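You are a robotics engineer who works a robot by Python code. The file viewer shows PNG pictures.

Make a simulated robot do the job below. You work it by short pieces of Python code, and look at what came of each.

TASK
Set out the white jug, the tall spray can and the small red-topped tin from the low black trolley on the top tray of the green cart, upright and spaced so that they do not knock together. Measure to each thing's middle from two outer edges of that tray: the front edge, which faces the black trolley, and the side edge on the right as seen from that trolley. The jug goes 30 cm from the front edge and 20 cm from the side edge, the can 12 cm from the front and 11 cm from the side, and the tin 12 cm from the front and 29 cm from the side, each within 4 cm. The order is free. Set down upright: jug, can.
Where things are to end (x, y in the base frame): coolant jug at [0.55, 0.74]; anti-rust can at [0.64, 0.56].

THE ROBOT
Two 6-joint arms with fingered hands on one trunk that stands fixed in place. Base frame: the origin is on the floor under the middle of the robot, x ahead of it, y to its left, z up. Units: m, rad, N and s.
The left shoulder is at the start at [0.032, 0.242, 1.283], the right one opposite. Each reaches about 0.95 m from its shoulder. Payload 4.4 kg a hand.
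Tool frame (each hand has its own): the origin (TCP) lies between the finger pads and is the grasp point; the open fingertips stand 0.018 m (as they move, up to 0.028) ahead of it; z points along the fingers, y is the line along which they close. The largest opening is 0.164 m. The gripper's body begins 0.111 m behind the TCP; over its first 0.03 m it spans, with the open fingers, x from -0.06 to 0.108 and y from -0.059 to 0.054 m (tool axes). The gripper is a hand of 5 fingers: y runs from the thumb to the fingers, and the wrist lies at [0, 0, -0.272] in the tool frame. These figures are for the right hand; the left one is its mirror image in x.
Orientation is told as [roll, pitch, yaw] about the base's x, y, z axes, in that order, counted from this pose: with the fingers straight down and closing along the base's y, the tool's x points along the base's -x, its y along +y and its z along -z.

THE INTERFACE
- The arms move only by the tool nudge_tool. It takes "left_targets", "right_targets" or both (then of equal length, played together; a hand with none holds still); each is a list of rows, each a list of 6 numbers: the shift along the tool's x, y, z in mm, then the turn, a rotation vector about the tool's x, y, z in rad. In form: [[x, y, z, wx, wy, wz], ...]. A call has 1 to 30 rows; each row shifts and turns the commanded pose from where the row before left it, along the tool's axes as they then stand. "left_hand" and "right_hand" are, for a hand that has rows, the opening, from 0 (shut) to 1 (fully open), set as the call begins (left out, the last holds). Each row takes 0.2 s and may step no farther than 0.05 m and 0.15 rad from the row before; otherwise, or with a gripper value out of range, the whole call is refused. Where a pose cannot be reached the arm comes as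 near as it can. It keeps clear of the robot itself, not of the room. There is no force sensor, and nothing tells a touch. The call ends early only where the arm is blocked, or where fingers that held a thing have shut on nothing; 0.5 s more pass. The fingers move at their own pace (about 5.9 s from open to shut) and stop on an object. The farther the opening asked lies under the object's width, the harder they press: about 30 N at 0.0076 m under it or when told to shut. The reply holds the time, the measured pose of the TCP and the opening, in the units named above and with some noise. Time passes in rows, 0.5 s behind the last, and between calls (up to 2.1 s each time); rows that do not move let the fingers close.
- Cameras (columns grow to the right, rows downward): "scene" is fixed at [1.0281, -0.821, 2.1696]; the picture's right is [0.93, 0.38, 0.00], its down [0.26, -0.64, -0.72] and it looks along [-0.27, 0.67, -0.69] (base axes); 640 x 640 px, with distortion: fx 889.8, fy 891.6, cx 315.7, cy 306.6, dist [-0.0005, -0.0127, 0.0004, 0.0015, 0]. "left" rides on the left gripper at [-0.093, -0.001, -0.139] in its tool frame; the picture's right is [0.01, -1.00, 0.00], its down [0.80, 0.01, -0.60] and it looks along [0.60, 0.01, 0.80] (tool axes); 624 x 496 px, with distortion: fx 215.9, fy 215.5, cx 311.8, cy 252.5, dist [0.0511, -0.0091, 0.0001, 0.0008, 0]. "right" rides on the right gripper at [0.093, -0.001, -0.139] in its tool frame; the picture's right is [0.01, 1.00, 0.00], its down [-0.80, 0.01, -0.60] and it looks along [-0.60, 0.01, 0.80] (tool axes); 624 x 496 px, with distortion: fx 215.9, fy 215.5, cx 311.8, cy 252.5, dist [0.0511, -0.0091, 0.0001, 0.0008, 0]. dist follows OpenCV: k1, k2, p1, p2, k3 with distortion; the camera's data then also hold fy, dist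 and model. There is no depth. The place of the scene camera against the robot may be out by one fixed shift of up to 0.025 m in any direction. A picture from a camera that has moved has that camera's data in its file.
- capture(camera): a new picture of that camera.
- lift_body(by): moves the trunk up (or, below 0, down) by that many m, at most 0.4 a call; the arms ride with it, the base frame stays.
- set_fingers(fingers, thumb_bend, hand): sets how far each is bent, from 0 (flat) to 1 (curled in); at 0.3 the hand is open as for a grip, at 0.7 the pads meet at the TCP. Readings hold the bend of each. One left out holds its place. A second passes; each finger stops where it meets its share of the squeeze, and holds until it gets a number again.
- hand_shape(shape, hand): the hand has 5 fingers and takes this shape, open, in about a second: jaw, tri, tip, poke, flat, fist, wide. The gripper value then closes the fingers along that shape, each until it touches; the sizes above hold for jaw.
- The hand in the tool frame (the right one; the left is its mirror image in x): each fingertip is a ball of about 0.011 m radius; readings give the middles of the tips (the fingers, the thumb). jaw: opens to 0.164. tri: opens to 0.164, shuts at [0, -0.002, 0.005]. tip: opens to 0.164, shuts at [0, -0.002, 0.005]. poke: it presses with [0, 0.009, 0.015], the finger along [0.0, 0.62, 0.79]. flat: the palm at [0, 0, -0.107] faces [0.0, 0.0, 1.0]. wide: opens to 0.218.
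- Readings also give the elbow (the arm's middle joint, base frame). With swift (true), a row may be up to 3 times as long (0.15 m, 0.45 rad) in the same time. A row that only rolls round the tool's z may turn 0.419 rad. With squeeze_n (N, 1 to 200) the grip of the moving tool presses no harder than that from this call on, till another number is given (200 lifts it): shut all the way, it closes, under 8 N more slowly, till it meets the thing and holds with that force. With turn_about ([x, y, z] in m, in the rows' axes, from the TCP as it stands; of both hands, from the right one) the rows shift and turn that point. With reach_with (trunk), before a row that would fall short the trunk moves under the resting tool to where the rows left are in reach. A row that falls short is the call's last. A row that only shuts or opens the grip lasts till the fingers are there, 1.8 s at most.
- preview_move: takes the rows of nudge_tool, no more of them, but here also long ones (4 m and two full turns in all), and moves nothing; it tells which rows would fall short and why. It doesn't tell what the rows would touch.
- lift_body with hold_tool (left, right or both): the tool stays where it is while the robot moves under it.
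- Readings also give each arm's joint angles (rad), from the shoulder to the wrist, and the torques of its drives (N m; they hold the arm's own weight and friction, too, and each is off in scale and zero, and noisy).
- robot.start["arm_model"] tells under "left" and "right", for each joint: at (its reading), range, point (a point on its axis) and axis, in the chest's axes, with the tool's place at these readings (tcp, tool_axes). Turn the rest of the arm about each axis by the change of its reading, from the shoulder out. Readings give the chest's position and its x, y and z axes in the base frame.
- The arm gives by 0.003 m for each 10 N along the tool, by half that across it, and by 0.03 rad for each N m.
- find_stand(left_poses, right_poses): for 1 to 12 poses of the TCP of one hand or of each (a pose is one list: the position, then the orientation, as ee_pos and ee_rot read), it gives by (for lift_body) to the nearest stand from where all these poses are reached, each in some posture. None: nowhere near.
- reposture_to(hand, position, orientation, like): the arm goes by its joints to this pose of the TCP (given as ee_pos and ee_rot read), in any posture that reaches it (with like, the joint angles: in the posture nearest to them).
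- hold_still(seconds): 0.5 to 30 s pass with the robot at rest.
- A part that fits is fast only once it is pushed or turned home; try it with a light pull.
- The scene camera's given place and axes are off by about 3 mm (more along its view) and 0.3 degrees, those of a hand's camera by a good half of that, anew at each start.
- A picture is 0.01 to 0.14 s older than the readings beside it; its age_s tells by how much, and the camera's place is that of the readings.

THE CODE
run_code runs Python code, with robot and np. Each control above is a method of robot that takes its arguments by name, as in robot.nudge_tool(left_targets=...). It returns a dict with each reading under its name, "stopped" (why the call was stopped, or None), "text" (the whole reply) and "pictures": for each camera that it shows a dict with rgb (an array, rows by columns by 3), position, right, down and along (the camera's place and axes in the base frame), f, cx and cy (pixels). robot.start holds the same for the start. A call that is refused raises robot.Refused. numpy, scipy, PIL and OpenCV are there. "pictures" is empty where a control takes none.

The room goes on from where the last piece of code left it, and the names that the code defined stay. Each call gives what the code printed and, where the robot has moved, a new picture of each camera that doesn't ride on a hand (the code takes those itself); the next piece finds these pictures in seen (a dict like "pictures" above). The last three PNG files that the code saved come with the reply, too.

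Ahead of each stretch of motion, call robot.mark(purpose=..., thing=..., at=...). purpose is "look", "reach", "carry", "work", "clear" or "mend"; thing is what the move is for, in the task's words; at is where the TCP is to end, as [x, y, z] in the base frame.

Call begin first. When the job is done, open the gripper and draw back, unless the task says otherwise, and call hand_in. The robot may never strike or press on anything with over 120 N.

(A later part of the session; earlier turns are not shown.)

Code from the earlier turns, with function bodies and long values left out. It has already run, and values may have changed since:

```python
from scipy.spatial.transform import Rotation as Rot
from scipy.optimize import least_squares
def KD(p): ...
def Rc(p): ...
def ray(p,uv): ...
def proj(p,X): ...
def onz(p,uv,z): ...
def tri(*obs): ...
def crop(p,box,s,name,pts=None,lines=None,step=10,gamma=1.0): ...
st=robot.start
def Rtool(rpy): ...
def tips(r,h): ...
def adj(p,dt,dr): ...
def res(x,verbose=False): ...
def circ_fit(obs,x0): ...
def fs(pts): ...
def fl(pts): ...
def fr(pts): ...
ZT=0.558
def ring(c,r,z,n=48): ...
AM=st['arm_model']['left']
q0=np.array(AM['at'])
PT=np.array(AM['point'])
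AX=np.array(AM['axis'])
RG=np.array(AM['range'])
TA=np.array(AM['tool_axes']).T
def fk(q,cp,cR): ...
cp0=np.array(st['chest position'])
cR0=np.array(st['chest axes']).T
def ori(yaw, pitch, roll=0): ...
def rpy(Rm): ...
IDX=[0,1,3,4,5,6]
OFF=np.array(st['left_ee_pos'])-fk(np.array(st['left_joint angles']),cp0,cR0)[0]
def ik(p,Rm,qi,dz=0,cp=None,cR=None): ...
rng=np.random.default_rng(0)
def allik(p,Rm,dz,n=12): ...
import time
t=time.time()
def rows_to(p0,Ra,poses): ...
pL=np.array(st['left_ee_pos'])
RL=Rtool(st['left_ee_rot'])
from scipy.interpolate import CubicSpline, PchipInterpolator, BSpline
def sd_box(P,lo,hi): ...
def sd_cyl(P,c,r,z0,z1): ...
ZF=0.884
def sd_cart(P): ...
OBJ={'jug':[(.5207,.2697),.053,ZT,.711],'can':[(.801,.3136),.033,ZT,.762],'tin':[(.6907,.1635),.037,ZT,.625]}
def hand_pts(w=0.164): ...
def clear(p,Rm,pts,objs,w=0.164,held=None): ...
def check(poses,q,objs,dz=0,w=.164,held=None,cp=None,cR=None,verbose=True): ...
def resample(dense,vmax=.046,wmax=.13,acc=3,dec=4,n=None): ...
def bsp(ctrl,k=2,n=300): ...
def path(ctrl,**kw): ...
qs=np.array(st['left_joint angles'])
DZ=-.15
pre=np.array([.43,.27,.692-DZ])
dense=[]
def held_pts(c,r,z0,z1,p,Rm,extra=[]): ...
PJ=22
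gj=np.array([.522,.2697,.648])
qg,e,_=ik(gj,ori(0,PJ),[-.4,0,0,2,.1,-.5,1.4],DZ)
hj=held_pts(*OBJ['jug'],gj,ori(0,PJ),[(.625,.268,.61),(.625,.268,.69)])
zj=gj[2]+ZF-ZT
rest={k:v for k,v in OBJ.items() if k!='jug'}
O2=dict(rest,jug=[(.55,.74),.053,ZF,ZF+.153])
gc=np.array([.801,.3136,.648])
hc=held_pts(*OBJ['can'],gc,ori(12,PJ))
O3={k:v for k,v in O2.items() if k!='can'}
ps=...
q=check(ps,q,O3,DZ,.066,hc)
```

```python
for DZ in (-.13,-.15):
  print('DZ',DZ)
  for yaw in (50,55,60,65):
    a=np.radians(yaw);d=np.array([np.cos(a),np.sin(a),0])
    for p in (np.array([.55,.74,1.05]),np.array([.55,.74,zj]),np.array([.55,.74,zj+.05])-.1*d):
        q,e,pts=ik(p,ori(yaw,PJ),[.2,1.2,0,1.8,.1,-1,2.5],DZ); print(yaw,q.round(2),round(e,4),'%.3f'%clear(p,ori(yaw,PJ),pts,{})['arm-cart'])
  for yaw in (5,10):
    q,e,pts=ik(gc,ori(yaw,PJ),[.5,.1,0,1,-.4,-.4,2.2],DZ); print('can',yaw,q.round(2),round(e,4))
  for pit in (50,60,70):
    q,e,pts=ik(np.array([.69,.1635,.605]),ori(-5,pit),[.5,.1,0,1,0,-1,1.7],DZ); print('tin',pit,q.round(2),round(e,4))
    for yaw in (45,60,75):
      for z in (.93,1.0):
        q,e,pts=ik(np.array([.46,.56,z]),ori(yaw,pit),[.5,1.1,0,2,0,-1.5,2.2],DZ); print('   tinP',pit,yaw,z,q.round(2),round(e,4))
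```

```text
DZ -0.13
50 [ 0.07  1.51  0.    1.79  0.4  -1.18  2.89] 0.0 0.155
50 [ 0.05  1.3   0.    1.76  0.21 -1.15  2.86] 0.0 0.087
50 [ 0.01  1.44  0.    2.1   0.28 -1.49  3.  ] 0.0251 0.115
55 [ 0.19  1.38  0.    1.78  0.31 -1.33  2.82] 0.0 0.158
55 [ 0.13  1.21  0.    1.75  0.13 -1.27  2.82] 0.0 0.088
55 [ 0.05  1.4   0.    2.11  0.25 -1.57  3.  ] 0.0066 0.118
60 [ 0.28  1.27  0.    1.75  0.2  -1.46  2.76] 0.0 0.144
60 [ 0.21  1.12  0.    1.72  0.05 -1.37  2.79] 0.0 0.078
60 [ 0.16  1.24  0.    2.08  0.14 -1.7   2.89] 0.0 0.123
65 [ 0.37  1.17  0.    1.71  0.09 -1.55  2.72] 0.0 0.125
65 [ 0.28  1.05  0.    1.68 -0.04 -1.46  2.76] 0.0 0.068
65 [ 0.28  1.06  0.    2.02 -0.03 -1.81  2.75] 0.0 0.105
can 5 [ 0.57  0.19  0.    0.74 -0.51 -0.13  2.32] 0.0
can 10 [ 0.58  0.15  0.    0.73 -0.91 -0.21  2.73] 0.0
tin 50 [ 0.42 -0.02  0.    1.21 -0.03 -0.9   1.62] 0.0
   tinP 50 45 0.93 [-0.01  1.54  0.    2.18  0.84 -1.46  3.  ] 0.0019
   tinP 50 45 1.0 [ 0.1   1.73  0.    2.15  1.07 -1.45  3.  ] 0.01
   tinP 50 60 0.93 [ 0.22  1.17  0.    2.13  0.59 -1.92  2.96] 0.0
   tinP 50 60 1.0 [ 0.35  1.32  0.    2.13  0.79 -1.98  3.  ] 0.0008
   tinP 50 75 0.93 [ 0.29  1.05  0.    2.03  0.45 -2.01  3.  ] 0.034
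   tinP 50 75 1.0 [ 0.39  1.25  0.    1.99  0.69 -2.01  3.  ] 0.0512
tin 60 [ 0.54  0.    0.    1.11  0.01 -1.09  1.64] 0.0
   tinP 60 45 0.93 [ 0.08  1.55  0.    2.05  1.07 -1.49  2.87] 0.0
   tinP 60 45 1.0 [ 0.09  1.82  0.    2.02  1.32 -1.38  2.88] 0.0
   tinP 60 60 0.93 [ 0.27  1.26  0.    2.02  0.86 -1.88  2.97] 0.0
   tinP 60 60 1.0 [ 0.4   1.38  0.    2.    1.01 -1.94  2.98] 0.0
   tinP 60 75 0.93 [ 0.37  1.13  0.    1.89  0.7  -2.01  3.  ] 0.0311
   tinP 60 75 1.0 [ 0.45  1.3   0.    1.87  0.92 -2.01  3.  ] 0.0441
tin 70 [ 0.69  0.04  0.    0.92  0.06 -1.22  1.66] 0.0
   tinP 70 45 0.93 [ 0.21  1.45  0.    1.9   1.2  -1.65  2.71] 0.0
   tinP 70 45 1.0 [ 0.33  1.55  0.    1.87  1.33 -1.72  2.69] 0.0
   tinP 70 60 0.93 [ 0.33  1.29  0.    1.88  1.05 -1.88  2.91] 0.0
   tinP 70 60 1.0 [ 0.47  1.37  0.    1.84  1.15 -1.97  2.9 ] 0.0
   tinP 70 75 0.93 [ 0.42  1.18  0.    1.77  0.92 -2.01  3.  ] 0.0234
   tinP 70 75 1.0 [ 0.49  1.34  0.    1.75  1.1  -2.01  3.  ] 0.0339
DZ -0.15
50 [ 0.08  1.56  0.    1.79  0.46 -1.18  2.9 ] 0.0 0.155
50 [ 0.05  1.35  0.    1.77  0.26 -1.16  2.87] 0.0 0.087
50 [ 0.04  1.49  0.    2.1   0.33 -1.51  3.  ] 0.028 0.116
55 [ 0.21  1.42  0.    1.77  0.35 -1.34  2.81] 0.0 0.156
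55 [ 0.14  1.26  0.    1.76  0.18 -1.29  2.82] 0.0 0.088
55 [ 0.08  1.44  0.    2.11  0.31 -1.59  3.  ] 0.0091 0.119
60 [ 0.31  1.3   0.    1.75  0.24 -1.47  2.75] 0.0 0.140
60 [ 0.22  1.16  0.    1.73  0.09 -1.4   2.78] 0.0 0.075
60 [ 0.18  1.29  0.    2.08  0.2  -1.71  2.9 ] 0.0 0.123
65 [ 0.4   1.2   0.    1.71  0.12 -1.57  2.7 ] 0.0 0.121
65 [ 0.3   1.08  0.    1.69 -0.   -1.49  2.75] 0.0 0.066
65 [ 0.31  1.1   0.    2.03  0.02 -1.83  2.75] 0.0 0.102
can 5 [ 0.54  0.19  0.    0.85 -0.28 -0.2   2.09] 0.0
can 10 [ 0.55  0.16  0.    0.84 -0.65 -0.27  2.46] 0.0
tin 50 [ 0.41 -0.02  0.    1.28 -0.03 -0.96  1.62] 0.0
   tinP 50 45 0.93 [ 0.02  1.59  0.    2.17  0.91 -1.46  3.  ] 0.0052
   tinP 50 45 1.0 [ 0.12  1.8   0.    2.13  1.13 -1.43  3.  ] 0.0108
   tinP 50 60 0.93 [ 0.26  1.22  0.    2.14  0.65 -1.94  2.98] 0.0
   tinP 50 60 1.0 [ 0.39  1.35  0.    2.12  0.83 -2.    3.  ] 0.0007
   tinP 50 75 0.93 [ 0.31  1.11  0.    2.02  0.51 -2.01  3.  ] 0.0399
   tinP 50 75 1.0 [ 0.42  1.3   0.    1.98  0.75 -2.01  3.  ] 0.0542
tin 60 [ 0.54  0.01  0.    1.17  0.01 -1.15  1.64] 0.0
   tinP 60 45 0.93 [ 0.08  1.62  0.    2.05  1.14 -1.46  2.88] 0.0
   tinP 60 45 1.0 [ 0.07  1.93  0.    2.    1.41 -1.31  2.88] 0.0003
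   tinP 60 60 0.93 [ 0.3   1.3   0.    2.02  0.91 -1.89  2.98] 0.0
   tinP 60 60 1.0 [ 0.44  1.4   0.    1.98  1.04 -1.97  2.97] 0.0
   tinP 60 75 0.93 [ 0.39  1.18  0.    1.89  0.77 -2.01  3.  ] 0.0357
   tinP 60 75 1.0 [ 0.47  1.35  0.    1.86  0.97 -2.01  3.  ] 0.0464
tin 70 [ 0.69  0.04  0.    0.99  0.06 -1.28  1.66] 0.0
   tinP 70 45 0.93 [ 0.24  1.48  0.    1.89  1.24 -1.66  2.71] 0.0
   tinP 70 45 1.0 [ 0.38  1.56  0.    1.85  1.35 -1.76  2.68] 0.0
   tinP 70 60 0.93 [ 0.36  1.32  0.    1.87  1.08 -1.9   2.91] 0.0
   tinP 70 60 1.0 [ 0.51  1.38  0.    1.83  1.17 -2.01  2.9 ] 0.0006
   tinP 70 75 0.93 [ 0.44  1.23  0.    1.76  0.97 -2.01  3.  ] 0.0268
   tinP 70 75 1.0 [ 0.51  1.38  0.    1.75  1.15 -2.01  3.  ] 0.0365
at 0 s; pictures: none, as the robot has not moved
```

```python
AXn=AX/np.maximum(np.linalg.norm(AX,axis=1,keepdims=True),1e-9)
def fkv(Q,cp,cR):
    n=len(Q);Rm=np.tile(np.eye(3),(n,1,1));t=np.zeros((n,3));pts=[]
    for i in range(7):
        pts.append(Rm@PT[i]+t)
        if i==2: continue
        a=AXn[i];K=np.array([[0,-a[2],a[1]],[a[2],0,-a[0]],[-a[1],a[0],0]]);th=(Q[:,i]-q0[i])[:,None,None]
        Ri=np.eye(3)+np.sin(th)*K+(1-np.cos(th))*(K@K)
        t=np.einsum('nij,nj->ni',Rm,PT[i]-Ri@PT[i])+t;Rm=Rm@Ri
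    return cp+(Rm@np.array(AM['tcp'])+t)@cR.T, cR@Rm@TA, cp+np.stack(pts,1)@cR.T
def opt_free(qa,qb,cp,cR,nc=5,N=30,cl=.06):
    k=3;t=np.r_[[0]*k,np.linspace(0,1,nc+2-k+1),[1]*k]
    B=BSpline(t,np.eye(nc+2),k)
    Bm=B(np.linspace(0,1,N));HP=hand_pts()
    def C(x):
        c=np.zeros((nc+2,7));c[0]=qa;c[-1]=qb;c[1:-1][:,IDX]=x.reshape(nc,6);return c
    def f(x):
        Q=Bm@C(x);p,Rm,pts=fkv(Q,cp,cR)
        H=(p[:,None]+np.einsum('nij,mj->nmi',Rm,HP)).reshape(-1,3)
        return np.r_[np.diff(p,axis=0).ravel()/.04,np.diff(Rm,axis=0).ravel()/.13/1.414,np.diff(Q,axis=0).ravel()/.45,np.diff(p,2,axis=0).ravel()/.02,
            np.maximum(0,cl-sd_cart(H).reshape(N,-1).min(1))/.01,np.maximum(0,Q[:,3]-2.42)*30]
    x0=np.linspace(qa,qb,nc+2)[1:-1][:,IDX].ravel()
    s=least_squares(f,x0,max_nfev=100)
    return B(np.linspace(0,1,300))@C(s.x)
DZ=-.15;YJ=-6
pre=np.array([.455,.272,.715-DZ])
qg,e,_=ik(pre,ori(YJ,PJ),[-.4,0,0,2,.1,-.5,1.4],0); print(qg,e)
Q=opt_free(qs,qg,cp0,cR0)
p,Rm,_=fkv(Q,cp0,cR0)
p=p+OFF*np.clip(1-np.linspace(0,3,300),0,1)[:,None]
ps=resample(list(zip(p,Rm)))
check(ps,qs,OBJ)
for p,Rm in ps[::2]: print(p.round(3),Rm[:,2].round(2),Rm[:,1].round(2))
print(robot.preview_move(left_targets=rows_to(pL,RL,ps))['text'])
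print(robot.preview_move(left_targets=rows_to(pL,RL,ps+[((.6,.27,.85),ori(25,40))]))['text'])
```

```text
[-0.4764  0.1034  0.      2.1659  0.4529 -0.5373  1.2205] 4.1517485477478076e-14
0 [0.361 0.398 1.104] [ 0.41  1.41  2.14 -1.46  1.97 -0.8 ] dq 0.06  hand-cart 0.158
1 [0.359 0.396 1.105] [ 0.43  1.38  2.11 -1.43  2.   -0.77] dq 0.04  hand-cart 0.156
2 [0.355 0.393 1.106] [ 0.42  1.38  2.07 -1.37  2.01 -0.74] dq 0.06 ERR 0.004 hand-cart 0.151
3 [0.35  0.387 1.109] [ 0.41  1.38  2.01 -1.28  2.01 -0.69] dq 0.08 ERR 0.011 hand-cart 0.144
4 [0.346 0.382 1.112] [ 0.39  1.39  1.96 -1.2   2.01 -0.64] dq 0.08 ERR 0.018 hand-cart 0.138
5 [0.342 0.376 1.115] [ 0.38  1.38  1.92 -1.12  2.01 -0.58] dq 0.08 ERR 0.025 hand-cart 0.134
6 [0.338 0.371 1.118] [ 0.36  1.38  1.87 -1.05  2.01 -0.52] dq 0.08 ERR 0.032 hand-cart 0.132
7 [0.336 0.366 1.121] [ 0.34  1.36  1.83 -0.97  2.01 -0.45] dq 0.07 ERR 0.039 hand-cart 0.133
8 [0.334 0.361 1.124] [ 0.32  1.34  1.8  -0.9   2.01 -0.38] dq 0.08 ERR 0.044 hand-cart 0.137
9 [0.332 0.357 1.127] [ 0.3   1.31  1.76 -0.84  2.01 -0.29] dq 0.08 ERR 0.049 hand-cart 0.143
10 [0.331 0.352 1.129] [ 0.29  1.27  1.72 -0.78  2.01 -0.2 ] dq 0.09 ERR 0.051 hand-cart 0.152
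11 [0.331 0.348 1.132] [ 0.28  1.23  1.69 -0.72  2.01 -0.11] dq 0.10 ERR 0.052 hand-cart 0.161
12 [0.331 0.343 1.134] [ 0.27  1.18  1.65 -0.66  2.01 -0.01] dq 0.10 ERR 0.050 hand-cart 0.147
13 [0.332 0.339 1.135] [ 0.26  1.13  1.61 -0.61  2.01  0.09] dq 0.10 ERR 0.047 hand-cart 0.134
14 [0.333 0.335 1.137] [ 0.25  1.08  1.57 -0.56  2.01  0.18] dq 0.09 ERR 0.041 hand-cart 0.120
15 [0.334 0.331 1.138] [ 0.24  1.03  1.52 -0.51  2.01  0.27] dq 0.09 ERR 0.034 hand-cart 0.107
16 [0.336 0.328 1.139] [ 0.23  0.99  1.47 -0.47  2.01  0.35] dq 0.08 ERR 0.024 hand-cart 0.095
17 [0.339 0.325 1.14 ] [ 0.22  0.94  1.43 -0.43  2.01  0.42] dq 0.08 ERR 0.014 hand-cart 0.081
18 [0.343 0.323 1.141] [ 0.21  0.9   1.38 -0.39  2.01  0.49] dq 0.07 ERR 0.002 hand-cart 0.070
19 [0.347 0.322 1.141] [ 0.17  0.88  1.38 -0.33  1.95  0.55] dq 0.06  hand-cart 0.062
20 [0.352 0.32  1.142] [ 0.12  0.87  1.4  -0.28  1.88  0.6 ] dq 0.07  arm-cart 0.058
21 [0.357 0.32  1.143] [ 0.07  0.85  1.43 -0.23  1.8   0.65] dq 0.08  arm-cart 0.042
22 [0.363 0.32  1.143] [ 0.01  0.84  1.47 -0.18  1.72  0.7 ] dq 0.08  arm-cart 0.022
23 [0.368 0.32  1.143] [-0.04  0.82  1.51 -0.14  1.63  0.74] dq 0.09  arm-cart 0.007
24 [0.374 0.319 1.143] [-0.1   0.81  1.57 -0.09  1.54  0.78] dq 0.10  arm-cart -0.002
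25 [0.38  0.319 1.143] [-0.16  0.79  1.63 -0.05  1.43  0.82] dq 0.10  arm-cart -0.001
26 [0.386 0.318 1.143] [-0.22  0.78  1.69 -0.01  1.33  0.85] dq 0.11  arm-cart 0.009
27 [0.391 0.317 1.141] [-0.27  0.76  1.76  0.03  1.21  0.89] dq 0.11  arm-cart 0.024
28 [0.397 0.316 1.139] [-0.33  0.74  1.83  0.07  1.1   0.91] dq 0.12  arm-cart 0.039
29 [0.402 0.315 1.136] [-0.38  0.73  1.91  0.11  0.97  0.94] dq 0.12  arm-cart 0.051
30 [0.407 0.314 1.132] [-0.43  0.7   1.98  0.15  0.85  0.96] dq 0.12  hand-cart 0.061
31 [0.412 0.313 1.126] [-0.47  0.68  2.05  0.19  0.72  0.97] dq 0.13  hand-cart 0.068
32 [0.417 0.311 1.118] [-0.51  0.65  2.12  0.23  0.59  0.99] dq 0.13  hand-cart 0.081
33 [0.421 0.31  1.109] [-0.54  0.61  2.19  0.26  0.46  1.  ] dq 0.13  hand-cart 0.097
34 [0.425 0.309 1.097] [-0.56  0.57  2.24  0.3   0.33  1.01] dq 0.13  hand-cart 0.107
35 [0.429 0.307 1.083] [-0.58  0.52  2.29  0.34  0.19  1.01] dq 0.14  hand-cart 0.114
36 [0.432 0.304 1.066] [-0.58  0.47  2.33  0.38  0.05  1.02] dq 0.14  hand-cart 0.113
37 [0.435 0.299 1.047] [-0.58  0.41  2.36  0.42 -0.08  1.02] dq 0.13  hand-cart 0.103
38 [0.439 0.292 1.025] [-0.57  0.35  2.38  0.46 -0.21  1.03] dq 0.13  hand-cart 0.091
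39 [0.442 0.283 1.001] [-0.55  0.28  2.38  0.49 -0.33  1.04] dq 0.12  hand-cart 0.075
40 [0.445 0.273 0.974] [-0.53  0.22  2.36  0.51 -0.44  1.06] dq 0.11  hand-cart 0.056
41 [0.45  0.265 0.941] [-0.51  0.16  2.31  0.51 -0.52  1.1 ] dq 0.08  hand-cart 0.057
42 [0.453 0.264 0.909] [-0.49  0.13  2.26  0.5  -0.55  1.14] dq 0.06  hand-cart 0.061
43 [0.455 0.267 0.884] [-0.48  0.11  2.21  0.48 -0.55  1.18] dq 0.05  hand-cart 0.060
44 [0.455 0.271 0.87 ] [-0.48  0.1   2.18  0.46 -0.54  1.21] dq 0.03  hand-cart 0.058
45 [0.455 0.272 0.865] [-0.48  0.1   2.17  0.45 -0.54  1.22] dq 0.01  hand-cart 0.056
{'hand-cart': (0.056, 40), 'arm-cart': (-0.002, 24)}
[0.361 0.398 1.104] [-0.01 -0.01 -1.  ] [-0.01  1.   -0.01]
[0.355 0.393 1.106] [-0.11 -0.09 -0.99] [-0.1   0.99 -0.08]
[0.346 0.382 1.112] [-0.27 -0.23 -0.94] [-0.25  0.95 -0.16]
[0.338 0.371 1.118] [-0.4  -0.37 -0.84] [-0.4  0.9 -0.2]
[0.334 0.361 1.124] [-0.5  -0.51 -0.7 ] [-0.54  0.82 -0.2 ]
[0.331 0.352 1.129] [-0.56 -0.63 -0.53] [-0.66  0.73 -0.16]
[0.331 0.343 1.134] [-0.58 -0.74 -0.34] [-0.76  0.64 -0.08]
[0.333 0.335 1.137] [-0.55 -0.82 -0.15] [-0.83  0.55  0.02]
[0.336 0.328 1.139] [-0.48 -0.88  0.05] [-0.86  0.48  0.15]
[0.343 0.323 1.141] [-0.37 -0.9   0.24] [-0.86  0.42  0.29]
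[0.352 0.32  1.142] [-0.22 -0.89  0.4 ] [-0.82  0.39  0.42]
[0.363 0.32  1.143] [-0.05 -0.85  0.53] [-0.75  0.38  0.54]
[0.374 0.319 1.143] [ 0.13 -0.78  0.61] [-0.65  0.4   0.65]
[0.386 0.318 1.143] [ 0.32 -0.69  0.65] [-0.54  0.44  0.72]
[0.397 0.316 1.139] [ 0.5  -0.58  0.64] [-0.41  0.5   0.77]
[0.407 0.314 1.132] [ 0.67 -0.46  0.58] [-0.28  0.57  0.77]
[0.417 0.311 1.118] [ 0.8  -0.35  0.48] [-0.16  0.65  0.74]
[0.425 0.309 1.097] [ 0.91 -0.24  0.34] [-0.05  0.74  0.67]
[0.432 0.304 1.066] [ 0.97 -0.16  0.17] [0.04 0.82 0.57]
[0.439 0.292 1.025] [ 0.99 -0.13 -0.01] [0.12 0.9  0.42]
[0.445 0.273 0.974] [ 0.97 -0.13 -0.18] [0.18 0.96 0.24]
[0.453 0.264 0.909] [ 0.94 -0.13 -0.31] [0.16 0.99 0.06]
[0.455 0.271 0.87 ] [ 0.92 -0.1  -0.37] [0.11 0.99 0.01]
Traceback (most recent call last):
  File "code11", line 35, in <module>
    print(robot.preview_move(left_targets=rows_to(pL,RL,ps))['text'])
          ~~~~~~~~~~~~~~~~~~^^^^^^^^^^^^^^^^^^^^^^^^^^^^^^^^
Refused: the rows must be a list of 1 to 30 entries
at 0 s; pictures: none, as the robot has not moved
```

```python
DZ=-.16;YJ=-12;PJ=22
gj=np.array([.523,.2692,.648])
pre=np.array([.455,.283,.715-DZ])
ps1=path([[*pL,0,90],[.40,.33,1.08,-12,70],[.45,.275,1.0,-14,40],[*pre,YJ,PJ]])
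q=check(ps1,qs,OBJ)
print(robot.preview_move(left_targets=rows_to(pL,RL,ps1))['text'])
ps=path([[*(pre+[0,0,DZ]),YJ,PJ],[.485,.277,.66,YJ,PJ],[*gj,YJ,PJ]])
q=check(ps,q,OBJ,DZ)
hj=held_pts(*OBJ['jug'],gj,ori(YJ,PJ),[(.625,.268,.61),(.625,.268,.69)])
ps=path([[*gj,YJ,PJ],[.523,.269,.76,YJ,PJ],[.57,.26,.94,YJ,PJ],[.62,.29,1.09,-8,PJ],[.63,.58,1.08,20,PJ],[.55,.74,1.06,38,PJ],[.55,.74,zj,38,PJ]])
q=check(ps,q,rest,DZ,.105,hj)
print('to can')
YC=-4;PC=27
ps=path([[.55,.74,zj,38,PJ],[.48,.68,zj+.04,42,PJ],[.49,.6,1.06,38,PJ],[.6,.33,1.09,0,PJ],[.6,.24,.97,-12,PJ],[.65,.31,.74,-6,PC],[*gc,YC,PC]])
q=check(ps,q,O2,DZ,.14)
print('can')
hc=held_pts(*OBJ['can'],gc,ori(YC,PC))
ps=path([[*gc,YC,PC],[.8,.31,.76,YC,PC],[.72,.28,.95,-10,PC],[.64,.3,1.09,-5,PC],[.64,.56,1.08,22,PC],[.64,.56,zj,22,PC]])
q=check(ps,q,O3,DZ,.066,hc)
```

```text
3 [0.455 0.283 0.875] [-0.46  0.3   2.16 -2.52  0.52 -1.91] dq 0.04  hand-cart 0.042
{'hand-cart': (0.041, 9), 'arm-cart': (0.081, 13)}
left hand would fall short: row 7, 8, 9, 10, 11, 12, 13 (row 7: joint 3 at its end (1 is at the shoulder); short by 0.008 m and 0.052 rad; another posture of the arm reaches the last pose; with reach_with the robot looks for a place from which the rows are in reach)
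left fingertips at the last pose, as now bent (base frame): [[0.494, 0.37, 0.914], [0.483, 0.372, 0.887], [0.473, 0.374, 0.861], [0.462, 0.376, 0.834], [0.436, 0.188, 0.875]]
0 [0.459 0.282 0.708] [-0.45  0.29  2.14 -2.51  0.52 -1.94] dq 0.03  hand-jug 0.035
1 [0.469 0.28  0.692] [-0.42  0.26  2.08 -2.48  0.5  -2.01] dq 0.06  hand-jug 0.031
2 [0.488 0.276 0.669] [-0.36  0.22  1.97 -2.44  0.47 -2.09] dq 0.10  hand-jug 0.029
3 [0.506 0.273 0.655] [-0.31  0.2   1.9  -2.42  0.46 -2.13] dq 0.07  hand-jug 0.029
4 [0.519 0.27  0.649] [-0.28  0.19  1.86 -2.42  0.45 -2.14] dq 0.04  hand-jug 0.029
5 [0.523 0.269 0.648] [-0.27  0.19  1.85 -2.43  0.45 -2.14] dq 0.01  hand-trolley 0.029
{'hand-cart': (0.043, 0), 'hand-trolley': (0.029, 5), 'hand-jug': (0.029, 4), 'arm-cart': (0.071, 3), 'arm-jug': (0.061, 5)}
0 [0.523 0.269 0.656] [-0.27  0.19  1.87 -2.45  0.47 -2.1 ] dq 0.04  held-trolley 0.008
1 [0.523 0.269 0.677] [-0.27  0.21  1.94 -2.52  0.51 -2.01] dq 0.09  held-trolley 0.029
2 [0.525 0.269 0.71 ] [-0.26  0.24  2.03 -2.6   0.59 -1.89] dq 0.12  held-trolley 0.062
3 [0.529 0.268 0.754] [-0.23  0.29  2.14 -2.67  0.7  -1.74] dq 0.15  arm-cart 0.071
4 [0.535 0.267 0.799] [-0.18  0.35  2.23 -2.72  0.82 -1.6 ] dq 0.14  arm-cart 0.071
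5 [0.545 0.265 0.842] [-0.1   0.43  2.29 -2.74  0.93 -1.47] dq 0.13  arm-cart 0.072
6 [0.556 0.263 0.886] [ 0.    0.52  2.34 -2.73  1.04 -1.36] dq 0.12  hand-cart 0.080
7 [0.568 0.264 0.929] [ 0.11  0.61  2.36 -2.7   1.14 -1.24] dq 0.11  hand-cart 0.081
8 [0.581 0.268 0.971] [ 0.23  0.71  2.36 -2.64  1.23 -1.14] dq 0.12  arm-cart 0.079
9 [0.595 0.275 1.014] [ 0.35  0.81  2.33 -2.57  1.29 -1.06] dq 0.12  arm-cart 0.077
10 [0.608 0.294 1.051] [ 0.44  0.91  2.29 -2.5   1.31 -0.99] dq 0.11  arm-cart 0.085
11 [0.617 0.331 1.073] [ 0.46  1.05  2.24 -2.45  1.28 -0.91] dq 0.14  held-cart 0.085
12 [0.622 0.375 1.083] [ 0.44  1.18  2.19 -2.43  1.21 -0.83] dq 0.13  held-cart 0.074
13 [0.624 0.419 1.085] [ 0.39  1.3   2.14 -2.42  1.13 -0.76] dq 0.11  held-cart 0.076
14 [0.626 0.464 1.084] [ 0.33  1.39  2.08 -2.42  1.06 -0.69] dq 0.10  held-cart 0.074
15 [0.624 0.509 1.082] [ 0.27  1.48  2.03 -2.43  1.   -0.62] dq 0.09  held-cart 0.072
16 [0.62  0.553 1.079] [ 0.2   1.57  1.97 -2.44  0.93 -0.54] dq 0.09  held-cart 0.086
17 [0.612 0.597 1.076] [ 0.11  1.66  1.92 -2.45  0.87 -0.43] dq 0.11  held-cart 0.102
18 [0.599 0.64  1.072] [-0.06  1.84  1.86 -2.49  0.75 -0.21] dq 0.22  held-cart 0.098
19 [0.58  0.68  1.066] [-0.17  1.93  1.81 -2.53  0.71 -0.06] dq 0.16 ERR 0.008 held-cart 0.092
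20 [0.562 0.715 1.046] [-0.25  1.93  1.77 -2.6   0.71  0.04] dq 0.10 ERR 0.011 held-cart 0.072
21 [0.553 0.733 1.018] [-0.34  1.93  1.76 -2.71  0.69  0.17] dq 0.13 ERR 0.006 held-cart 0.044
22 [0.551 0.739 0.994] [-0.33  1.85  1.77 -2.76  0.7   0.14] dq 0.08  held-cart 0.020
23 [0.55  0.74  0.979] [-0.25  1.71  1.77 -2.77  0.75 -0.01] dq 0.14  held-cart 0.005
24 [0.55  0.74  0.974] [-0.23  1.68  1.76 -2.78  0.76 -0.03] dq 0.03  held-cart 0.000
{'hand-cart': (0.029, 24), 'hand-trolley': (0.037, 0), 'arm-cart': (0.071, 0), 'held-cart': (0.0, 24), 'held-trolley': (0.008, 0), 'held-tin': (0.086, 0)}
to can
0 [0.544 0.735 0.977] [-0.31  1.78  1.79 -2.8   0.75  0.11] dq 0.14  hand-jug 0.017
1 [0.53  0.722 0.986] [-0.42  1.93  1.85 -2.84  0.78  0.33] dq 0.22 ERR 0.009 hand-jug 0.016
2 [0.51 0.7  1.  ] [-0.37  1.93  1.95 -2.8   0.93  0.32] dq 0.15 ERR 0.025 hand-jug 0.015
3 [0.489 0.667 1.021] [-0.29  1.93  2.08 -2.74  1.13  0.29] dq 0.19 ERR 0.039 hand-jug 0.030
4 [0.487 0.628 1.043] [-0.18  1.93  2.18 -2.67  1.23  0.23] dq 0.11 ERR 0.040 hand-jug 0.042
5 [0.499 0.587 1.056] [-0.1   1.93  2.25 -2.63  1.24  0.18] dq 0.08 ERR 0.034 hand-jug 0.057
6 [0.514 0.545 1.064] [-0.05  1.93  2.3  -2.6   1.19  0.14] dq 0.06 ERR 0.026 hand-jug 0.075
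7 [0.53  0.503 1.07 ] [-0.    1.93  2.33 -2.58  1.12  0.1 ] dq 0.07 ERR 0.015 hand-jug 0.103
8 [0.546 0.462 1.075] [ 0.03  1.93  2.34 -2.56  1.03  0.05] dq 0.09 ERR 0.004 hand-cart 0.123
9 [0.563 0.42  1.078] [ 0.26  1.51  2.35 -2.51  1.23 -0.38] dq 0.43  hand-cart 0.104
10 [0.578 0.378 1.076] [ 0.37  1.25  2.35 -2.52  1.33 -0.62] dq 0.26  hand-cart 0.095
11 [0.591 0.336 1.066] [ 0.43  1.04  2.34 -2.55  1.39 -0.8 ] dq 0.21  hand-cart 0.087
12 [0.599 0.298 1.044] [ 0.43  0.86  2.33 -2.6   1.39 -0.96] dq 0.19  arm-cart 0.079
13 [0.601 0.272 1.007] [ 0.37  0.7   2.33 -2.66  1.35 -1.11] dq 0.16  arm-cart 0.068
14 [0.605 0.261 0.964] [ 0.29  0.57  2.29 -2.71  1.28 -1.24] dq 0.13  arm-cart 0.068
15 [0.612 0.261 0.92 ] [ 0.22  0.49  2.23 -2.75  1.19 -1.34] dq 0.10  arm-cart 0.067
16 [0.621 0.269 0.876] [ 0.17  0.43  2.15 -2.77  1.09 -1.41] dq 0.10  arm-cart 0.062
17 [0.631 0.281 0.834] [ 0.14  0.4   2.05 -2.78  0.99 -1.46] dq 0.10  arm-cart 0.053
18 [0.648 0.292 0.794] [ 0.14  0.36  1.92 -2.79  0.89 -1.52] dq 0.13  hand-cart 0.047
19 [0.672 0.3   0.757] [ 0.17  0.34  1.77 -2.79  0.8  -1.56] dq 0.15  hand-cart 0.040
20 [0.702 0.306 0.724] [ 0.23  0.31  1.59 -2.79  0.7  -1.61] dq 0.18  hand-cart 0.034
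21 [0.735 0.31  0.694] [ 0.32  0.29  1.39 -2.77  0.59 -1.65] dq 0.20  hand-can 0.030
22 [0.763 0.312 0.673] [ 0.4   0.28  1.2  -2.74  0.49 -1.7 ] dq 0.18  hand-cart 0.029
23 [0.784 0.313 0.659] [ 0.48  0.28  1.05 -2.69  0.42 -1.76] dq 0.15  hand-cart 0.028
24 [0.797 0.313 0.651] [ 0.53  0.27  0.94 -2.65  0.37 -1.81] dq 0.11  hand-cart 0.028
25 [0.801 0.314 0.648] [ 0.54  0.27  0.91 -2.63  0.35 -1.83] dq 0.04  hand-cart 0.029
{'hand-cart': (0.028, 23), 'hand-trolley': (0.029, 25), 'hand-can': (0.03, 21), 'hand-tin': (0.052, 23), 'hand-jug': (0.015, 2), 'arm-cart': (0.045, 20), 'arm-can': (0.077, 25), 'arm-jug': (0.072, 0)}
can
0 [0.801 0.313 0.656] [ 0.54  0.27  0.94 -2.66  0.38 -1.8 ] dq 0.04  held-trolley 0.008
1 [0.8   0.312 0.677] [ 0.52  0.28  1.03 -2.71  0.44 -1.73] dq 0.09  held-trolley 0.029
2 [0.797 0.311 0.71 ] [ 0.51  0.3   1.15 -2.76  0.54 -1.66] dq 0.12  arm-cart 0.051
3 [0.791 0.307 0.754] [ 0.49  0.32  1.3  -2.78  0.68 -1.6 ] dq 0.15  arm-cart 0.048
4 [0.78  0.303 0.797] [ 0.49  0.35  1.44 -2.78  0.8  -1.56] dq 0.14  arm-cart 0.042
5 [0.766 0.297 0.839] [ 0.49  0.39  1.57 -2.76  0.92 -1.53] dq 0.13  arm-cart 0.036
6 [0.749 0.291 0.88 ] [ 0.49  0.43  1.69 -2.73  1.04 -1.49] dq 0.12  arm-cart 0.030
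7 [0.731 0.287 0.921] [ 0.51  0.48  1.8  -2.7   1.14 -1.43] dq 0.11  arm-cart 0.022
8 [0.711 0.286 0.961] [ 0.53  0.55  1.9  -2.66  1.25 -1.37] dq 0.10  arm-cart 0.018
9 [0.691 0.288 1.001] [ 0.56  0.62  1.98 -2.62  1.34 -1.28] dq 0.10  arm-cart 0.024
10 [0.669 0.296 1.039] [ 0.6   0.71  2.06 -2.56  1.43 -1.18] dq 0.10  arm-cart 0.031
11 [0.652 0.324 1.068] [ 0.62  0.85  2.1  -2.5   1.47 -1.07] dq 0.14  arm-cart 0.058
12 [0.643 0.365 1.082] [ 0.6   0.99  2.1  -2.45  1.44 -0.97] dq 0.14  held-cart 0.083
13 [0.64  0.41  1.085] [ 0.56  1.11  2.07 -2.43  1.39 -0.9 ] dq 0.12  held-cart 0.075
14 [0.64  0.455 1.083] [ 0.51  1.19  2.03 -2.43  1.33 -0.85] dq 0.09  held-cart 0.073
15 [0.64  0.498 1.072] [ 0.45  1.25  1.98 -2.45  1.27 -0.8 ] dq 0.06  held-cart 0.064
16 [0.64  0.535 1.048] [ 0.39  1.26  1.93 -2.5   1.21 -0.77] dq 0.07  held-cart 0.065
17 [0.64  0.553 1.018] [ 0.33  1.23  1.91 -2.56  1.17 -0.75] dq 0.06  held-cart 0.044
18 [0.64  0.559 0.994] [ 0.29  1.19  1.9  -2.61  1.14 -0.75] dq 0.05  held-cart 0.020
19 [0.64  0.56  0.979] [ 0.27  1.16  1.89 -2.64  1.12 -0.75] dq 0.03  held-cart 0.005
20 [0.64  0.56  0.974] [ 0.27  1.15  1.89 -2.65  1.12 -0.75] dq 0.01  held-cart 0.000
{'hand-cart': (0.029, 20), 'hand-trolley': (0.037, 0), 'hand-tin': (0.067, 0), 'hand-jug': (0.081, 20), 'arm-cart': (0.018, 8), 'held-cart': (0.0, 20), 'held-trolley': (0.008, 0)}
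at 0 s; pictures: scene
```

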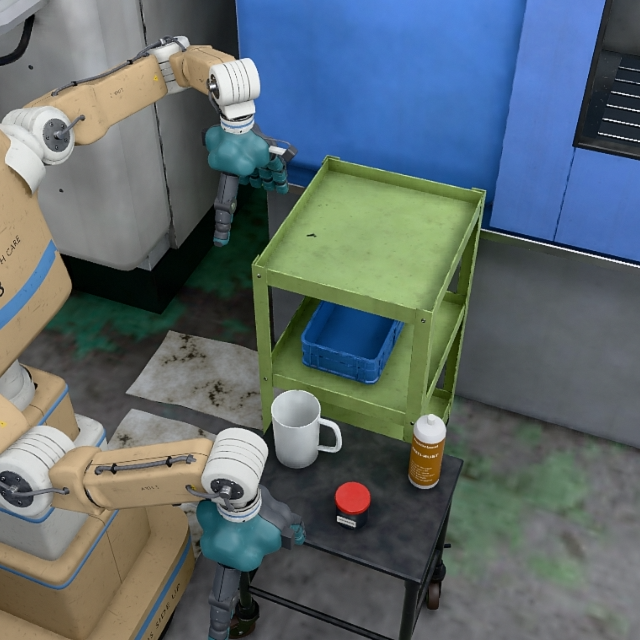

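```python
q=check(ps1,qs,OBJ)
seed=[.2,1.2,0,1.8,-2.5,1.2,-.5]
for DZ in (0,-.16):
 for pit in (25,32,40):
  for yaw in (35,45,52,60):
    a=np.radians(yaw);d=np.array([np.cos(a),np.sin(a),0]);s=''
    for p in (np.array([.56,.72,1.04]),np.array([.55,.74,zj]),np.array([.55,.74,zj+.05])-.09*d):
        q,e,pts=ik(p,ori(yaw,pit),seed,DZ); s+=' | '+' '.join('%.2f'%v for v in q[[1,3,4,5]])+(' ERR' if e>1e-3 else '')
    print(DZ,pit,yaw,s)
```

```text
0 [0.364 0.395 1.102] [ 0.4   1.41  2.17 -1.47  1.94 -0.82] dq 0.05  hand-cart 0.157
1 [0.37  0.386 1.098] [ 0.39  1.42  2.21 -1.5   1.88 -0.82] dq 0.05  hand-cart 0.152
2 [0.378 0.371 1.092] [ 0.36  1.43  2.27 -1.55  1.79 -0.83] dq 0.09  hand-cart 0.141
3 [0.39  0.352 1.083] [ 0.31  1.45  2.35 -1.63  1.66 -0.83] dq 0.13  hand-cart 0.124
4 [0.401 0.333 1.071] [ 0.24  1.44  2.42 -1.74  1.53 -0.83] dq 0.13  hand-cart 0.109
5 [0.413 0.317 1.057] [ 0.16  1.4   2.48 -1.9   1.43 -0.83] dq 0.16  hand-cart 0.094
6 [0.425 0.302 1.04 ] [ 0.07  1.27  2.51 -2.1   1.38 -0.86] dq 0.20 ERR 0.003 hand-cart 0.077
7 [0.435 0.292 1.017] [-0.04  1.08  2.51 -2.31  1.32 -0.97] dq 0.22 ERR 0.008 hand-cart 0.060
8 [0.443 0.285 0.987] [-0.18  0.83  2.51 -2.55  1.23 -1.15] dq 0.26 ERR 0.002 hand-cart 0.049
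9 [0.449 0.282 0.951] [-0.32  0.58  2.44 -2.68  1.02 -1.39] dq 0.24  hand-cart 0.041
10 [0.452 0.281 0.918] [-0.4   0.43  2.34 -2.68  0.8  -1.6 ] dq 0.22  hand-cart 0.043
11 [0.454 0.282 0.894] [-0.44  0.35  2.24 -2.62  0.64 -1.76] dq 0.16  hand-cart 0.043
12 [0.455 0.283 0.88 ] [-0.46  0.31  2.18 -2.55  0.55 -1.87] dq 0.11  hand-cart 0.042
13 [0.455 0.283 0.875] [-0.46  0.3   2.16 -2.52  0.52 -1.91] dq 0.04  hand-cart 0.042
{'hand-cart': (0.041, 9), 'arm-cart': (0.081, 13)}
0 25 35  | 1.31 1.71 -2.86 0.78 | 1.18 1.57 -2.86 0.65 ERR | 1.61 1.93 -2.86 0.82 ERR
0 25 45  | 1.23 1.72 -2.86 1.02 ERR | 1.16 1.59 -2.86 0.87 ERR | 1.47 2.00 -2.86 1.08 ERR
0 25 52  | 1.20 1.72 -2.86 1.16 ERR | 1.14 1.60 -2.86 1.01 ERR | 1.35 2.00 -2.86 1.26 ERR
0 25 60  | 1.18 1.70 -2.86 1.29 ERR | 1.13 1.60 -2.86 1.15 ERR | 1.25 1.98 -2.86 1.43 ERR
0 32 35  | 1.35 1.68 -2.62 0.84 | 1.21 1.57 -2.72 0.74 | 1.76 1.93 -2.86 0.73 ERR
0 32 45  | 1.22 1.69 -2.78 1.10 | 1.12 1.59 -2.86 0.96 ERR | 1.43 1.99 -2.82 1.11
0 32 52  | 1.14 1.68 -2.86 1.25 ERR | 1.10 1.58 -2.86 1.09 ERR | 1.25 1.97 -2.86 1.33 ERR
0 32 60  | 1.12 1.65 -2.86 1.37 ERR | 1.08 1.56 -2.86 1.21 ERR | 1.17 1.94 -2.86 1.50 ERR
0 40 35  | 1.36 1.61 -2.39 0.95 | 1.24 1.52 -2.48 0.85 | 1.93 1.88 -2.62 0.61 ERR
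0 40 45  | 1.25 1.62 -2.58 1.18 | 1.15 1.54 -2.67 1.05 | 1.52 1.93 -2.56 1.09
0 40 52  | 1.16 1.61 -2.70 1.32 | 1.08 1.53 -2.78 1.18 | 1.31 1.92 -2.67 1.36
0 40 60  | 1.07 1.57 -2.84 1.46 | 1.03 1.50 -2.86 1.30 ERR | 1.11 1.88 -2.83 1.58
-0.16 25 35  | 1.93 1.74 -2.48 0.69 ERR | 1.83 1.73 -2.70 0.61 | 1.93 1.99 -2.68 1.00 ERR
-0.16 25 45  | 1.62 1.79 -2.57 1.11 | 1.52 1.76 -2.70 1.02 | 1.93 2.05 -2.60 1.16 ERR
-0.16 25 52  | 1.41 1.78 -2.71 1.35 | 1.36 1.76 -2.81 1.23 | 1.93 2.07 -2.55 1.24 ERR
-0.16 25 60  | 1.27 1.75 -2.86 1.54 ERR | 1.27 1.73 -2.86 1.40 ERR | 1.35 2.04 -2.82 1.70
-0.16 32 35  | 1.93 1.68 -2.16 0.71 ERR | 1.81 1.67 -2.34 0.65 | 1.93 1.89 -2.32 0.98 ERR
-0.16 32 45  | 1.59 1.72 -2.40 1.18 | 1.53 1.71 -2.50 1.06 | 1.93 1.97 -2.36 1.13 ERR
-0.16 32 52  | 1.42 1.71 -2.57 1.41 | 1.39 1.70 -2.63 1.28 | 1.93 2.00 -2.35 1.22 ERR
-0.16 32 60  | 1.26 1.68 -2.77 1.61 | 1.24 1.67 -2.79 1.47 | 1.41 1.98 -2.64 1.70
-0.16 40 35  | 1.72 1.60 -2.02 1.01 | 1.67 1.59 -2.09 0.87 | 1.93 1.76 -1.98 1.00 ERR
-0.16 40 45  | 1.51 1.62 -2.29 1.33 | 1.50 1.62 -2.33 1.17 | 1.93 1.87 -2.10 1.13 ERR
-0.16 40 52  | 1.39 1.61 -2.46 1.51 | 1.38 1.61 -2.48 1.36 | 1.93 1.91 -2.13 1.20 ERR
-0.16 40 60  | 1.26 1.57 -2.65 1.67 | 1.26 1.58 -2.64 1.53 | 1.44 1.89 -2.46 1.73
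at 0 s; pictures: none, as the robot has not moved
```

```python
def clear_v(p,Rm,pts,objs,w,held):
    N=len(p);s=np.linspace(0,1,9)[None,:,None]
    H=p[:,None]+np.einsum('nij,mj->nmi',Rm,hand_pts(w))
    seg=lambda a,b:a[:,None]+s*(b-a)[:,None]
    A=np.concatenate([seg(pts[:,1],pts[:,3])[:,4:],seg(pts[:,3],pts[:,5]),seg(pts[:,5],pts[:,5]+.3*(p-pts[:,5]))[:,::4]],1)
    parts=[('hand',H,0),('arm',A,.06)]
    if held is not None: parts.append(('held',p[:,None]+np.einsum('nij,mj->nmi',Rm,held),0))
    o=[]
    for k,P,r in parts:
        X=P.reshape(-1,3)
        for d in [sd_cart(X),sd_box(X,(.43,.068,0),(.872,.389,ZT))]+[sd_cyl(X,*a) for a in objs.values()]:
            o.append(d.reshape(N,-1).min(1)-r)
    return np.array(o).T
def opt(init,qa,cp,cR,objs,w=.164,held=None,upright=False,fix=(2,2),cl=.05,N=40,m5=.13):
    # init: control poses [x,y,z,yaw,pitch]; the first and last fix ones stay
    C0=[];q=qa
    for c in init:
        q,e,_=ik(np.array(c[:3],float),ori(*c[3:]),q,0,cp,cR);C0.append(q)
        if e>1e-3: print('init err',c,e)
    C0=np.array(C0);n=len(C0);k=3
    B=BSpline(np.r_[[0]*k,np.linspace(0,1,n-k+1),[1]*k],np.eye(n),k);Bm=B(np.linspace(0,1,N))
    a,b=fix[0],n-fix[1]
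    up=ori(*init[0][3:])[2]
    def C(x):
        c=C0.copy();c[a:b][:,IDX]=x.reshape(-1,6);return c
    pe,Re,ptse=fkv(C0[[0,-1]],cp,cR);ce=clear_v(pe,Re,ptse,objs,w,held)
    def f(x):
        Q=Bm@C(x);p,Rm,pts=fkv(Q,cp,cR)
        c=clear_v(p,Rm,pts,objs,w,held)
        da=np.maximum(0,np.linalg.norm(p-pe[0],axis=1)-.04)[:,None];db=np.maximum(0,np.linalg.norm(p-pe[1],axis=1)-.04)[:,None]
        need=np.minimum(cl,np.minimum(ce[0]-.003+.4*da,ce[1]-.003+.4*db))
        h=lambda v:np.maximum(0,v)
        r=[np.diff(p,axis=0).ravel()/.04,np.diff(Rm,axis=0).ravel()/.13/1.414,np.diff(Q,axis=0).ravel()/.3,np.diff(p,2,axis=0).ravel()/.012,
           h(need-c).ravel()/.004,h(Q[:,3]-2.42)*40,h(RG[4,0]+m5-Q[:,4])*40,h(Q[:,5]-1.92)*40,h(Q[:,1]-1.52)*30]
        r.append((Rm[:,2,:]-up).ravel()*150 if upright else Rm[:,2,1]*10)
        return np.concatenate(r)
    s=least_squares(f,C0[a:b][:,IDX].ravel(),max_nfev=60)
    p,Rm,_=fkv(B(np.linspace(0,1,300))@C(s.x),cp,cR)
    if upright:
        Rm=np.array([Rot.align_vectors([[0,0,1.]],[M@up])[0].as_matrix()@M for M in Rm])
    print('len %.3f'%np.linalg.norm(np.diff(p,axis=0),axis=1).sum(),'cost %.1f'%s.cost)
    return list(zip(p,Rm))
def yp(Rm): return round(np.degrees(np.arctan2(-Rm[0,1],Rm[1,1]))),round(np.degrees(np.arcsin(-Rm[2,2])))
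def show(ps,q,objs,cp,cR,w=.164,held=None,every=2):
    Q=[]
    for p,Rm in ps:
        q,e,_=ik(p,Rm,q,0,cp,cR);Q.append(q)
        if e>1e-3: print('ERR',len(Q)-1,e)
    Q=np.array(Q);p,Rm,pts=fkv(Q,cp,cR);c=clear_v(p,Rm,pts,objs,w,held)
    names=[a+'-'+b for a in ['hand','arm']+(['held'] if held is not None else []) for b in ['cart','trolley']+list(objs)]
    for i in sorted(set(list(range(0,len(ps),every))+[len(ps)-1])): print(i,p[i].round(3),yp(Rm[i]),Q[i][IDX].round(2),names[c[i].argmin()],'%.3f'%c[i].min())
    print({n:(round(float(c[:,j].min()),3),int(c[:,j].argmin())) for j,n in enumerate(names) if c[:,j].min()<.07},'max dq %.2f'%np.abs(np.diff(Q,axis=0)).max())
    return q
def dirv(yaw,pit): return ori(yaw,pit)[:,2]
t=time.time()
DZ=-.16;cp1=cp0+[0,0,DZ];PJ=35;YJ=-12;YJP=57
gj=np.array([.519,.270,.652]);zj=gj[2]+ZF-ZT
pre=gj-.085*dirv(YJ,50)-[0,0,DZ]
d1=opt([[*(pL-OFF),0,90],[.40,.35,1.08,-8,75],[.45,.29,1.03,-12,55],[.46,.28,.95,-12,42],[*pre,YJ,PJ]],qs,cp0,cR0,OBJ,fix=(1,1))
q=show(resample(d1),qs,OBJ,cp0,cR0)
hj=held_pts(*OBJ['jug'],gj,ori(YJ,PJ),[(.625,.268,.61),(.625,.268,.69)])
pj=np.array([.55,.74,zj])
d2=opt([[*gj,YJ,PJ],[*(gj+[0,0,.07]),YJ,PJ],[.54,.26,.86,YJ,PJ],[.59,.27,1.02,YJ,PJ],[.6,.42,1.09,15,PJ],[.58,.62,1.08,45,PJ],[*(pj+[0,0,.07]),YJP,PJ],[*pj,YJP,PJ]],q,cp1,cR0,rest,.105,hj,True)
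q=show(resample(d2),q,rest,cp1,cR0,.105,hj)
PC=27;YC=-4
d3=opt([[*pj,YJP,PJ],[*(pj-.06*dirv(YJP,50)),YJP,PJ],[.51,.61,1.08,52,PJ],[.57,.43,1.09,20,PJ],[.58,.26,1.02,-12,PJ],[.61,.26,.85,-12,PC],[*(gc-.11*dirv(YC,40)),YC,PC],[*gc,YC,PC]],q,cp1,cR0,O2,.14)
q=show(resample(d3),q,O2,cp1,cR0,.14)
hc=held_pts(*OBJ['can'],gc,ori(YC,PC));pc=np.array([.64,.56,gc[2]+ZF-ZT])
d4=opt([[*gc,YC,PC],[*(gc+[0,0,.06]),YC,PC],[.76,.29,.84,-8,PC],[.69,.28,1.0,-10,PC],[.64,.38,1.09,0,PC],[*(pc+[0,0,.08]),20,PC],[*pc,20,PC]],q,cp1,cR0,O3,.066,hc,True)
q=show(resample(d4),q,O3,cp1,cR0,.066,hc)
print(time.time()-t)
```

```text
len 0.307 cost 2.5
0 [0.36  0.392 1.102] (-1, 89) [ 0.39  1.44  2.19 -1.46  1.91 -0.81] hand-cart 0.157
2 [0.386 0.366 1.073] (-5, 81) [ 0.36  1.31  2.27 -1.65  1.86 -0.83] hand-cart 0.120
4 [0.425 0.324 1.034] (-12, 68) [ 0.27  1.09  2.37 -1.97  1.77 -0.97] hand-cart 0.075
6 [0.453 0.283 0.988] (-17, 54) [ 0.08  0.81  2.42 -2.34  1.59 -1.2 ] hand-cart 0.050
8 [0.465 0.272 0.92 ] (-15, 42) [-0.19  0.49  2.35 -2.64  1.22 -1.51] hand-cart 0.049
10 [0.466 0.28  0.882] (-12, 36) [-0.31  0.37  2.26 -2.7   0.96 -1.64] hand-cart 0.043
11 [0.466 0.281 0.877] (-12, 35) [-0.32  0.35  2.25 -2.7   0.93 -1.65] hand-cart 0.042
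{'hand-cart': (0.042, 11)} max dq 0.20
len 0.859 cost 9.9
0 [0.52 0.27 0.66] (-12, 35) [-0.2   0.23  1.99 -2.72  0.83 -1.8 ] held-trolley 0.008
2 [0.524 0.276 0.713] (-12, 35) [-0.16  0.31  2.11 -2.73  0.96 -1.66] held-trolley 0.061
4 [0.533 0.291 0.801] (-9, 35) [-0.05  0.5   2.27 -2.72  1.17 -1.39] arm-cart 0.060
6 [0.552 0.301 0.888] (-5, 35) [ 0.15  0.67  2.34 -2.67  1.4  -1.15] hand-cart 0.057
8 [0.572 0.314 0.975] (0, 35) [ 0.4   0.79  2.33 -2.59  1.62 -0.97] hand-cart 0.051
10 [0.582 0.355 1.052] (9, 35) [ 0.61  0.93  2.26 -2.5   1.78 -0.83] held-cart 0.050
12 [0.587 0.44  1.077] (21, 35) [ 0.62  1.1   2.15 -2.48  1.76 -0.72] held-cart 0.063
14 [0.586 0.529 1.072] (33, 35) [ 0.55  1.23  2.02 -2.5   1.68 -0.64] held-cart 0.065
16 [0.578 0.617 1.06 ] (43, 35) [ 0.48  1.31  1.87 -2.53  1.61 -0.58] held-cart 0.082
18 [0.562 0.704 1.042] (53, 35) [ 0.42  1.36  1.71 -2.57  1.53 -0.54] held-cart 0.064
20 [0.552 0.738 0.998] (57, 35) [ 0.33  1.33  1.65 -2.63  1.45 -0.49] held-cart 0.020
22 [0.55  0.74  0.978] (57, 35) [ 0.3   1.31  1.65 -2.66  1.43 -0.47] held-cart -0.000
{'hand-cart': (0.034, 22), 'hand-trolley': (0.042, 0), 'arm-cart': (0.06, 4), 'held-cart': (-0.0, 22), 'held-trolley': (0.008, 0)} max dq 0.14
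len 0.966 cost 62.2
0 [0.548 0.736 0.985] (57, 35) [ 0.3   1.33  1.67 -2.65  1.44 -0.46] hand-jug 0.017
2 [0.531 0.709 1.027] (58, 35) [ 0.3   1.43  1.78 -2.55  1.54 -0.39] hand-jug 0.017
4 [0.51  0.644 1.081] (55, 34) [ 0.39  1.51  1.96 -2.45  1.72 -0.35] hand-jug 0.053
6 [0.534 0.56  1.083] (42, 36) [ 0.5   1.4   2.08 -2.41  1.77 -0.45] hand-jug 0.077
8 [0.561 0.479 1.075] (28, 37) [ 0.56  1.25  2.15 -2.4   1.75 -0.59] hand-jug 0.121
10 [0.579 0.401 1.06 ] (14, 36) [ 0.59  1.1   2.21 -2.39  1.72 -0.75] hand-cart 0.083
12 [0.589 0.328 1.025] (-1, 36) [ 0.54  0.92  2.25 -2.42  1.64 -0.95] hand-cart 0.053
14 [0.598 0.27  0.959] (-11, 33) [ 0.4   0.7   2.24 -2.52  1.47 -1.17] arm-cart 0.054
16 [0.618 0.257 0.876] (-11, 29) [ 0.23  0.48  2.13 -2.66  1.21 -1.36] arm-cart 0.053
18 [0.66  0.278 0.801] (-8, 28) [ 0.2   0.37  1.9  -2.74  0.96 -1.48] arm-cart 0.049
20 [0.715 0.301 0.735] (-6, 27) [ 0.28  0.32  1.57 -2.76  0.73 -1.59] hand-can 0.030
22 [0.77  0.313 0.68 ] (-5, 27) [ 0.42  0.29  1.19 -2.7   0.5  -1.72] hand-cart 0.029
24 [0.798 0.314 0.652] (-4, 27) [ 0.53  0.27  0.94 -2.64  0.37 -1.82] hand-cart 0.028
25 [0.801 0.314 0.648] (-4, 27) [ 0.54  0.27  0.91 -2.63  0.35 -1.83] hand-cart 0.029
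{'hand-cart': (0.028, 23), 'hand-trolley': (0.029, 25), 'hand-can': (0.028, 21), 'hand-tin': (0.056, 24), 'hand-jug': (0.017, 0), 'arm-cart': (0.043, 20), 'arm-jug': (0.062, 0)} max dq 0.20
len 0.753 cost 8.3
0 [0.801 0.313 0.656] (-4, 27) [ 0.54  0.28  0.94 -2.65  0.37 -1.81] held-trolley 0.008
2 [0.787 0.301 0.704] (-6, 27) [ 0.48  0.29  1.19 -2.72  0.55 -1.71] arm-cart 0.053
4 [0.737 0.276 0.772] (-10, 27) [ 0.36  0.32  1.57 -2.73  0.8  -1.65] arm-cart 0.051
6 [0.69  0.262 0.844] (-11, 27) [ 0.32  0.37  1.87 -2.73  1.03 -1.54] arm-cart 0.050
8 [0.651 0.264 0.923] (-9, 27) [ 0.35  0.48  2.1  -2.73  1.27 -1.36] arm-cart 0.050
10 [0.622 0.296 0.998] (-1, 27) [ 0.45  0.64  2.24 -2.73  1.5  -1.11] arm-cart 0.050
12 [0.625 0.368 1.047] (10, 27) [ 0.54  0.83  2.2  -2.71  1.59 -0.92] held-cart 0.055
14 [0.637 0.452 1.067] (18, 27) [ 0.54  1.03  2.07 -2.63  1.51 -0.82] held-cart 0.057
16 [0.643 0.534 1.045] (20, 27) [ 0.4   1.22  1.93 -2.53  1.24 -0.78] held-cart 0.063
18 [0.642 0.559 0.993] (20, 27) [ 0.28  1.21  1.88 -2.57  1.09 -0.77] held-cart 0.019
20 [0.64  0.56  0.974] (20, 27) [ 0.25  1.19  1.88 -2.61  1.07 -0.77] held-cart -0.000
{'hand-cart': (0.029, 20), 'hand-trolley': (0.037, 0), 'hand-tin': (0.067, 0), 'arm-cart': (0.05, 0), 'held-cart': (-0.0, 20), 'held-trolley': (0.008, 0)} max dq 0.20
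6.102925062179565
at 0 s; pictures: none, as the robot has not moved
```

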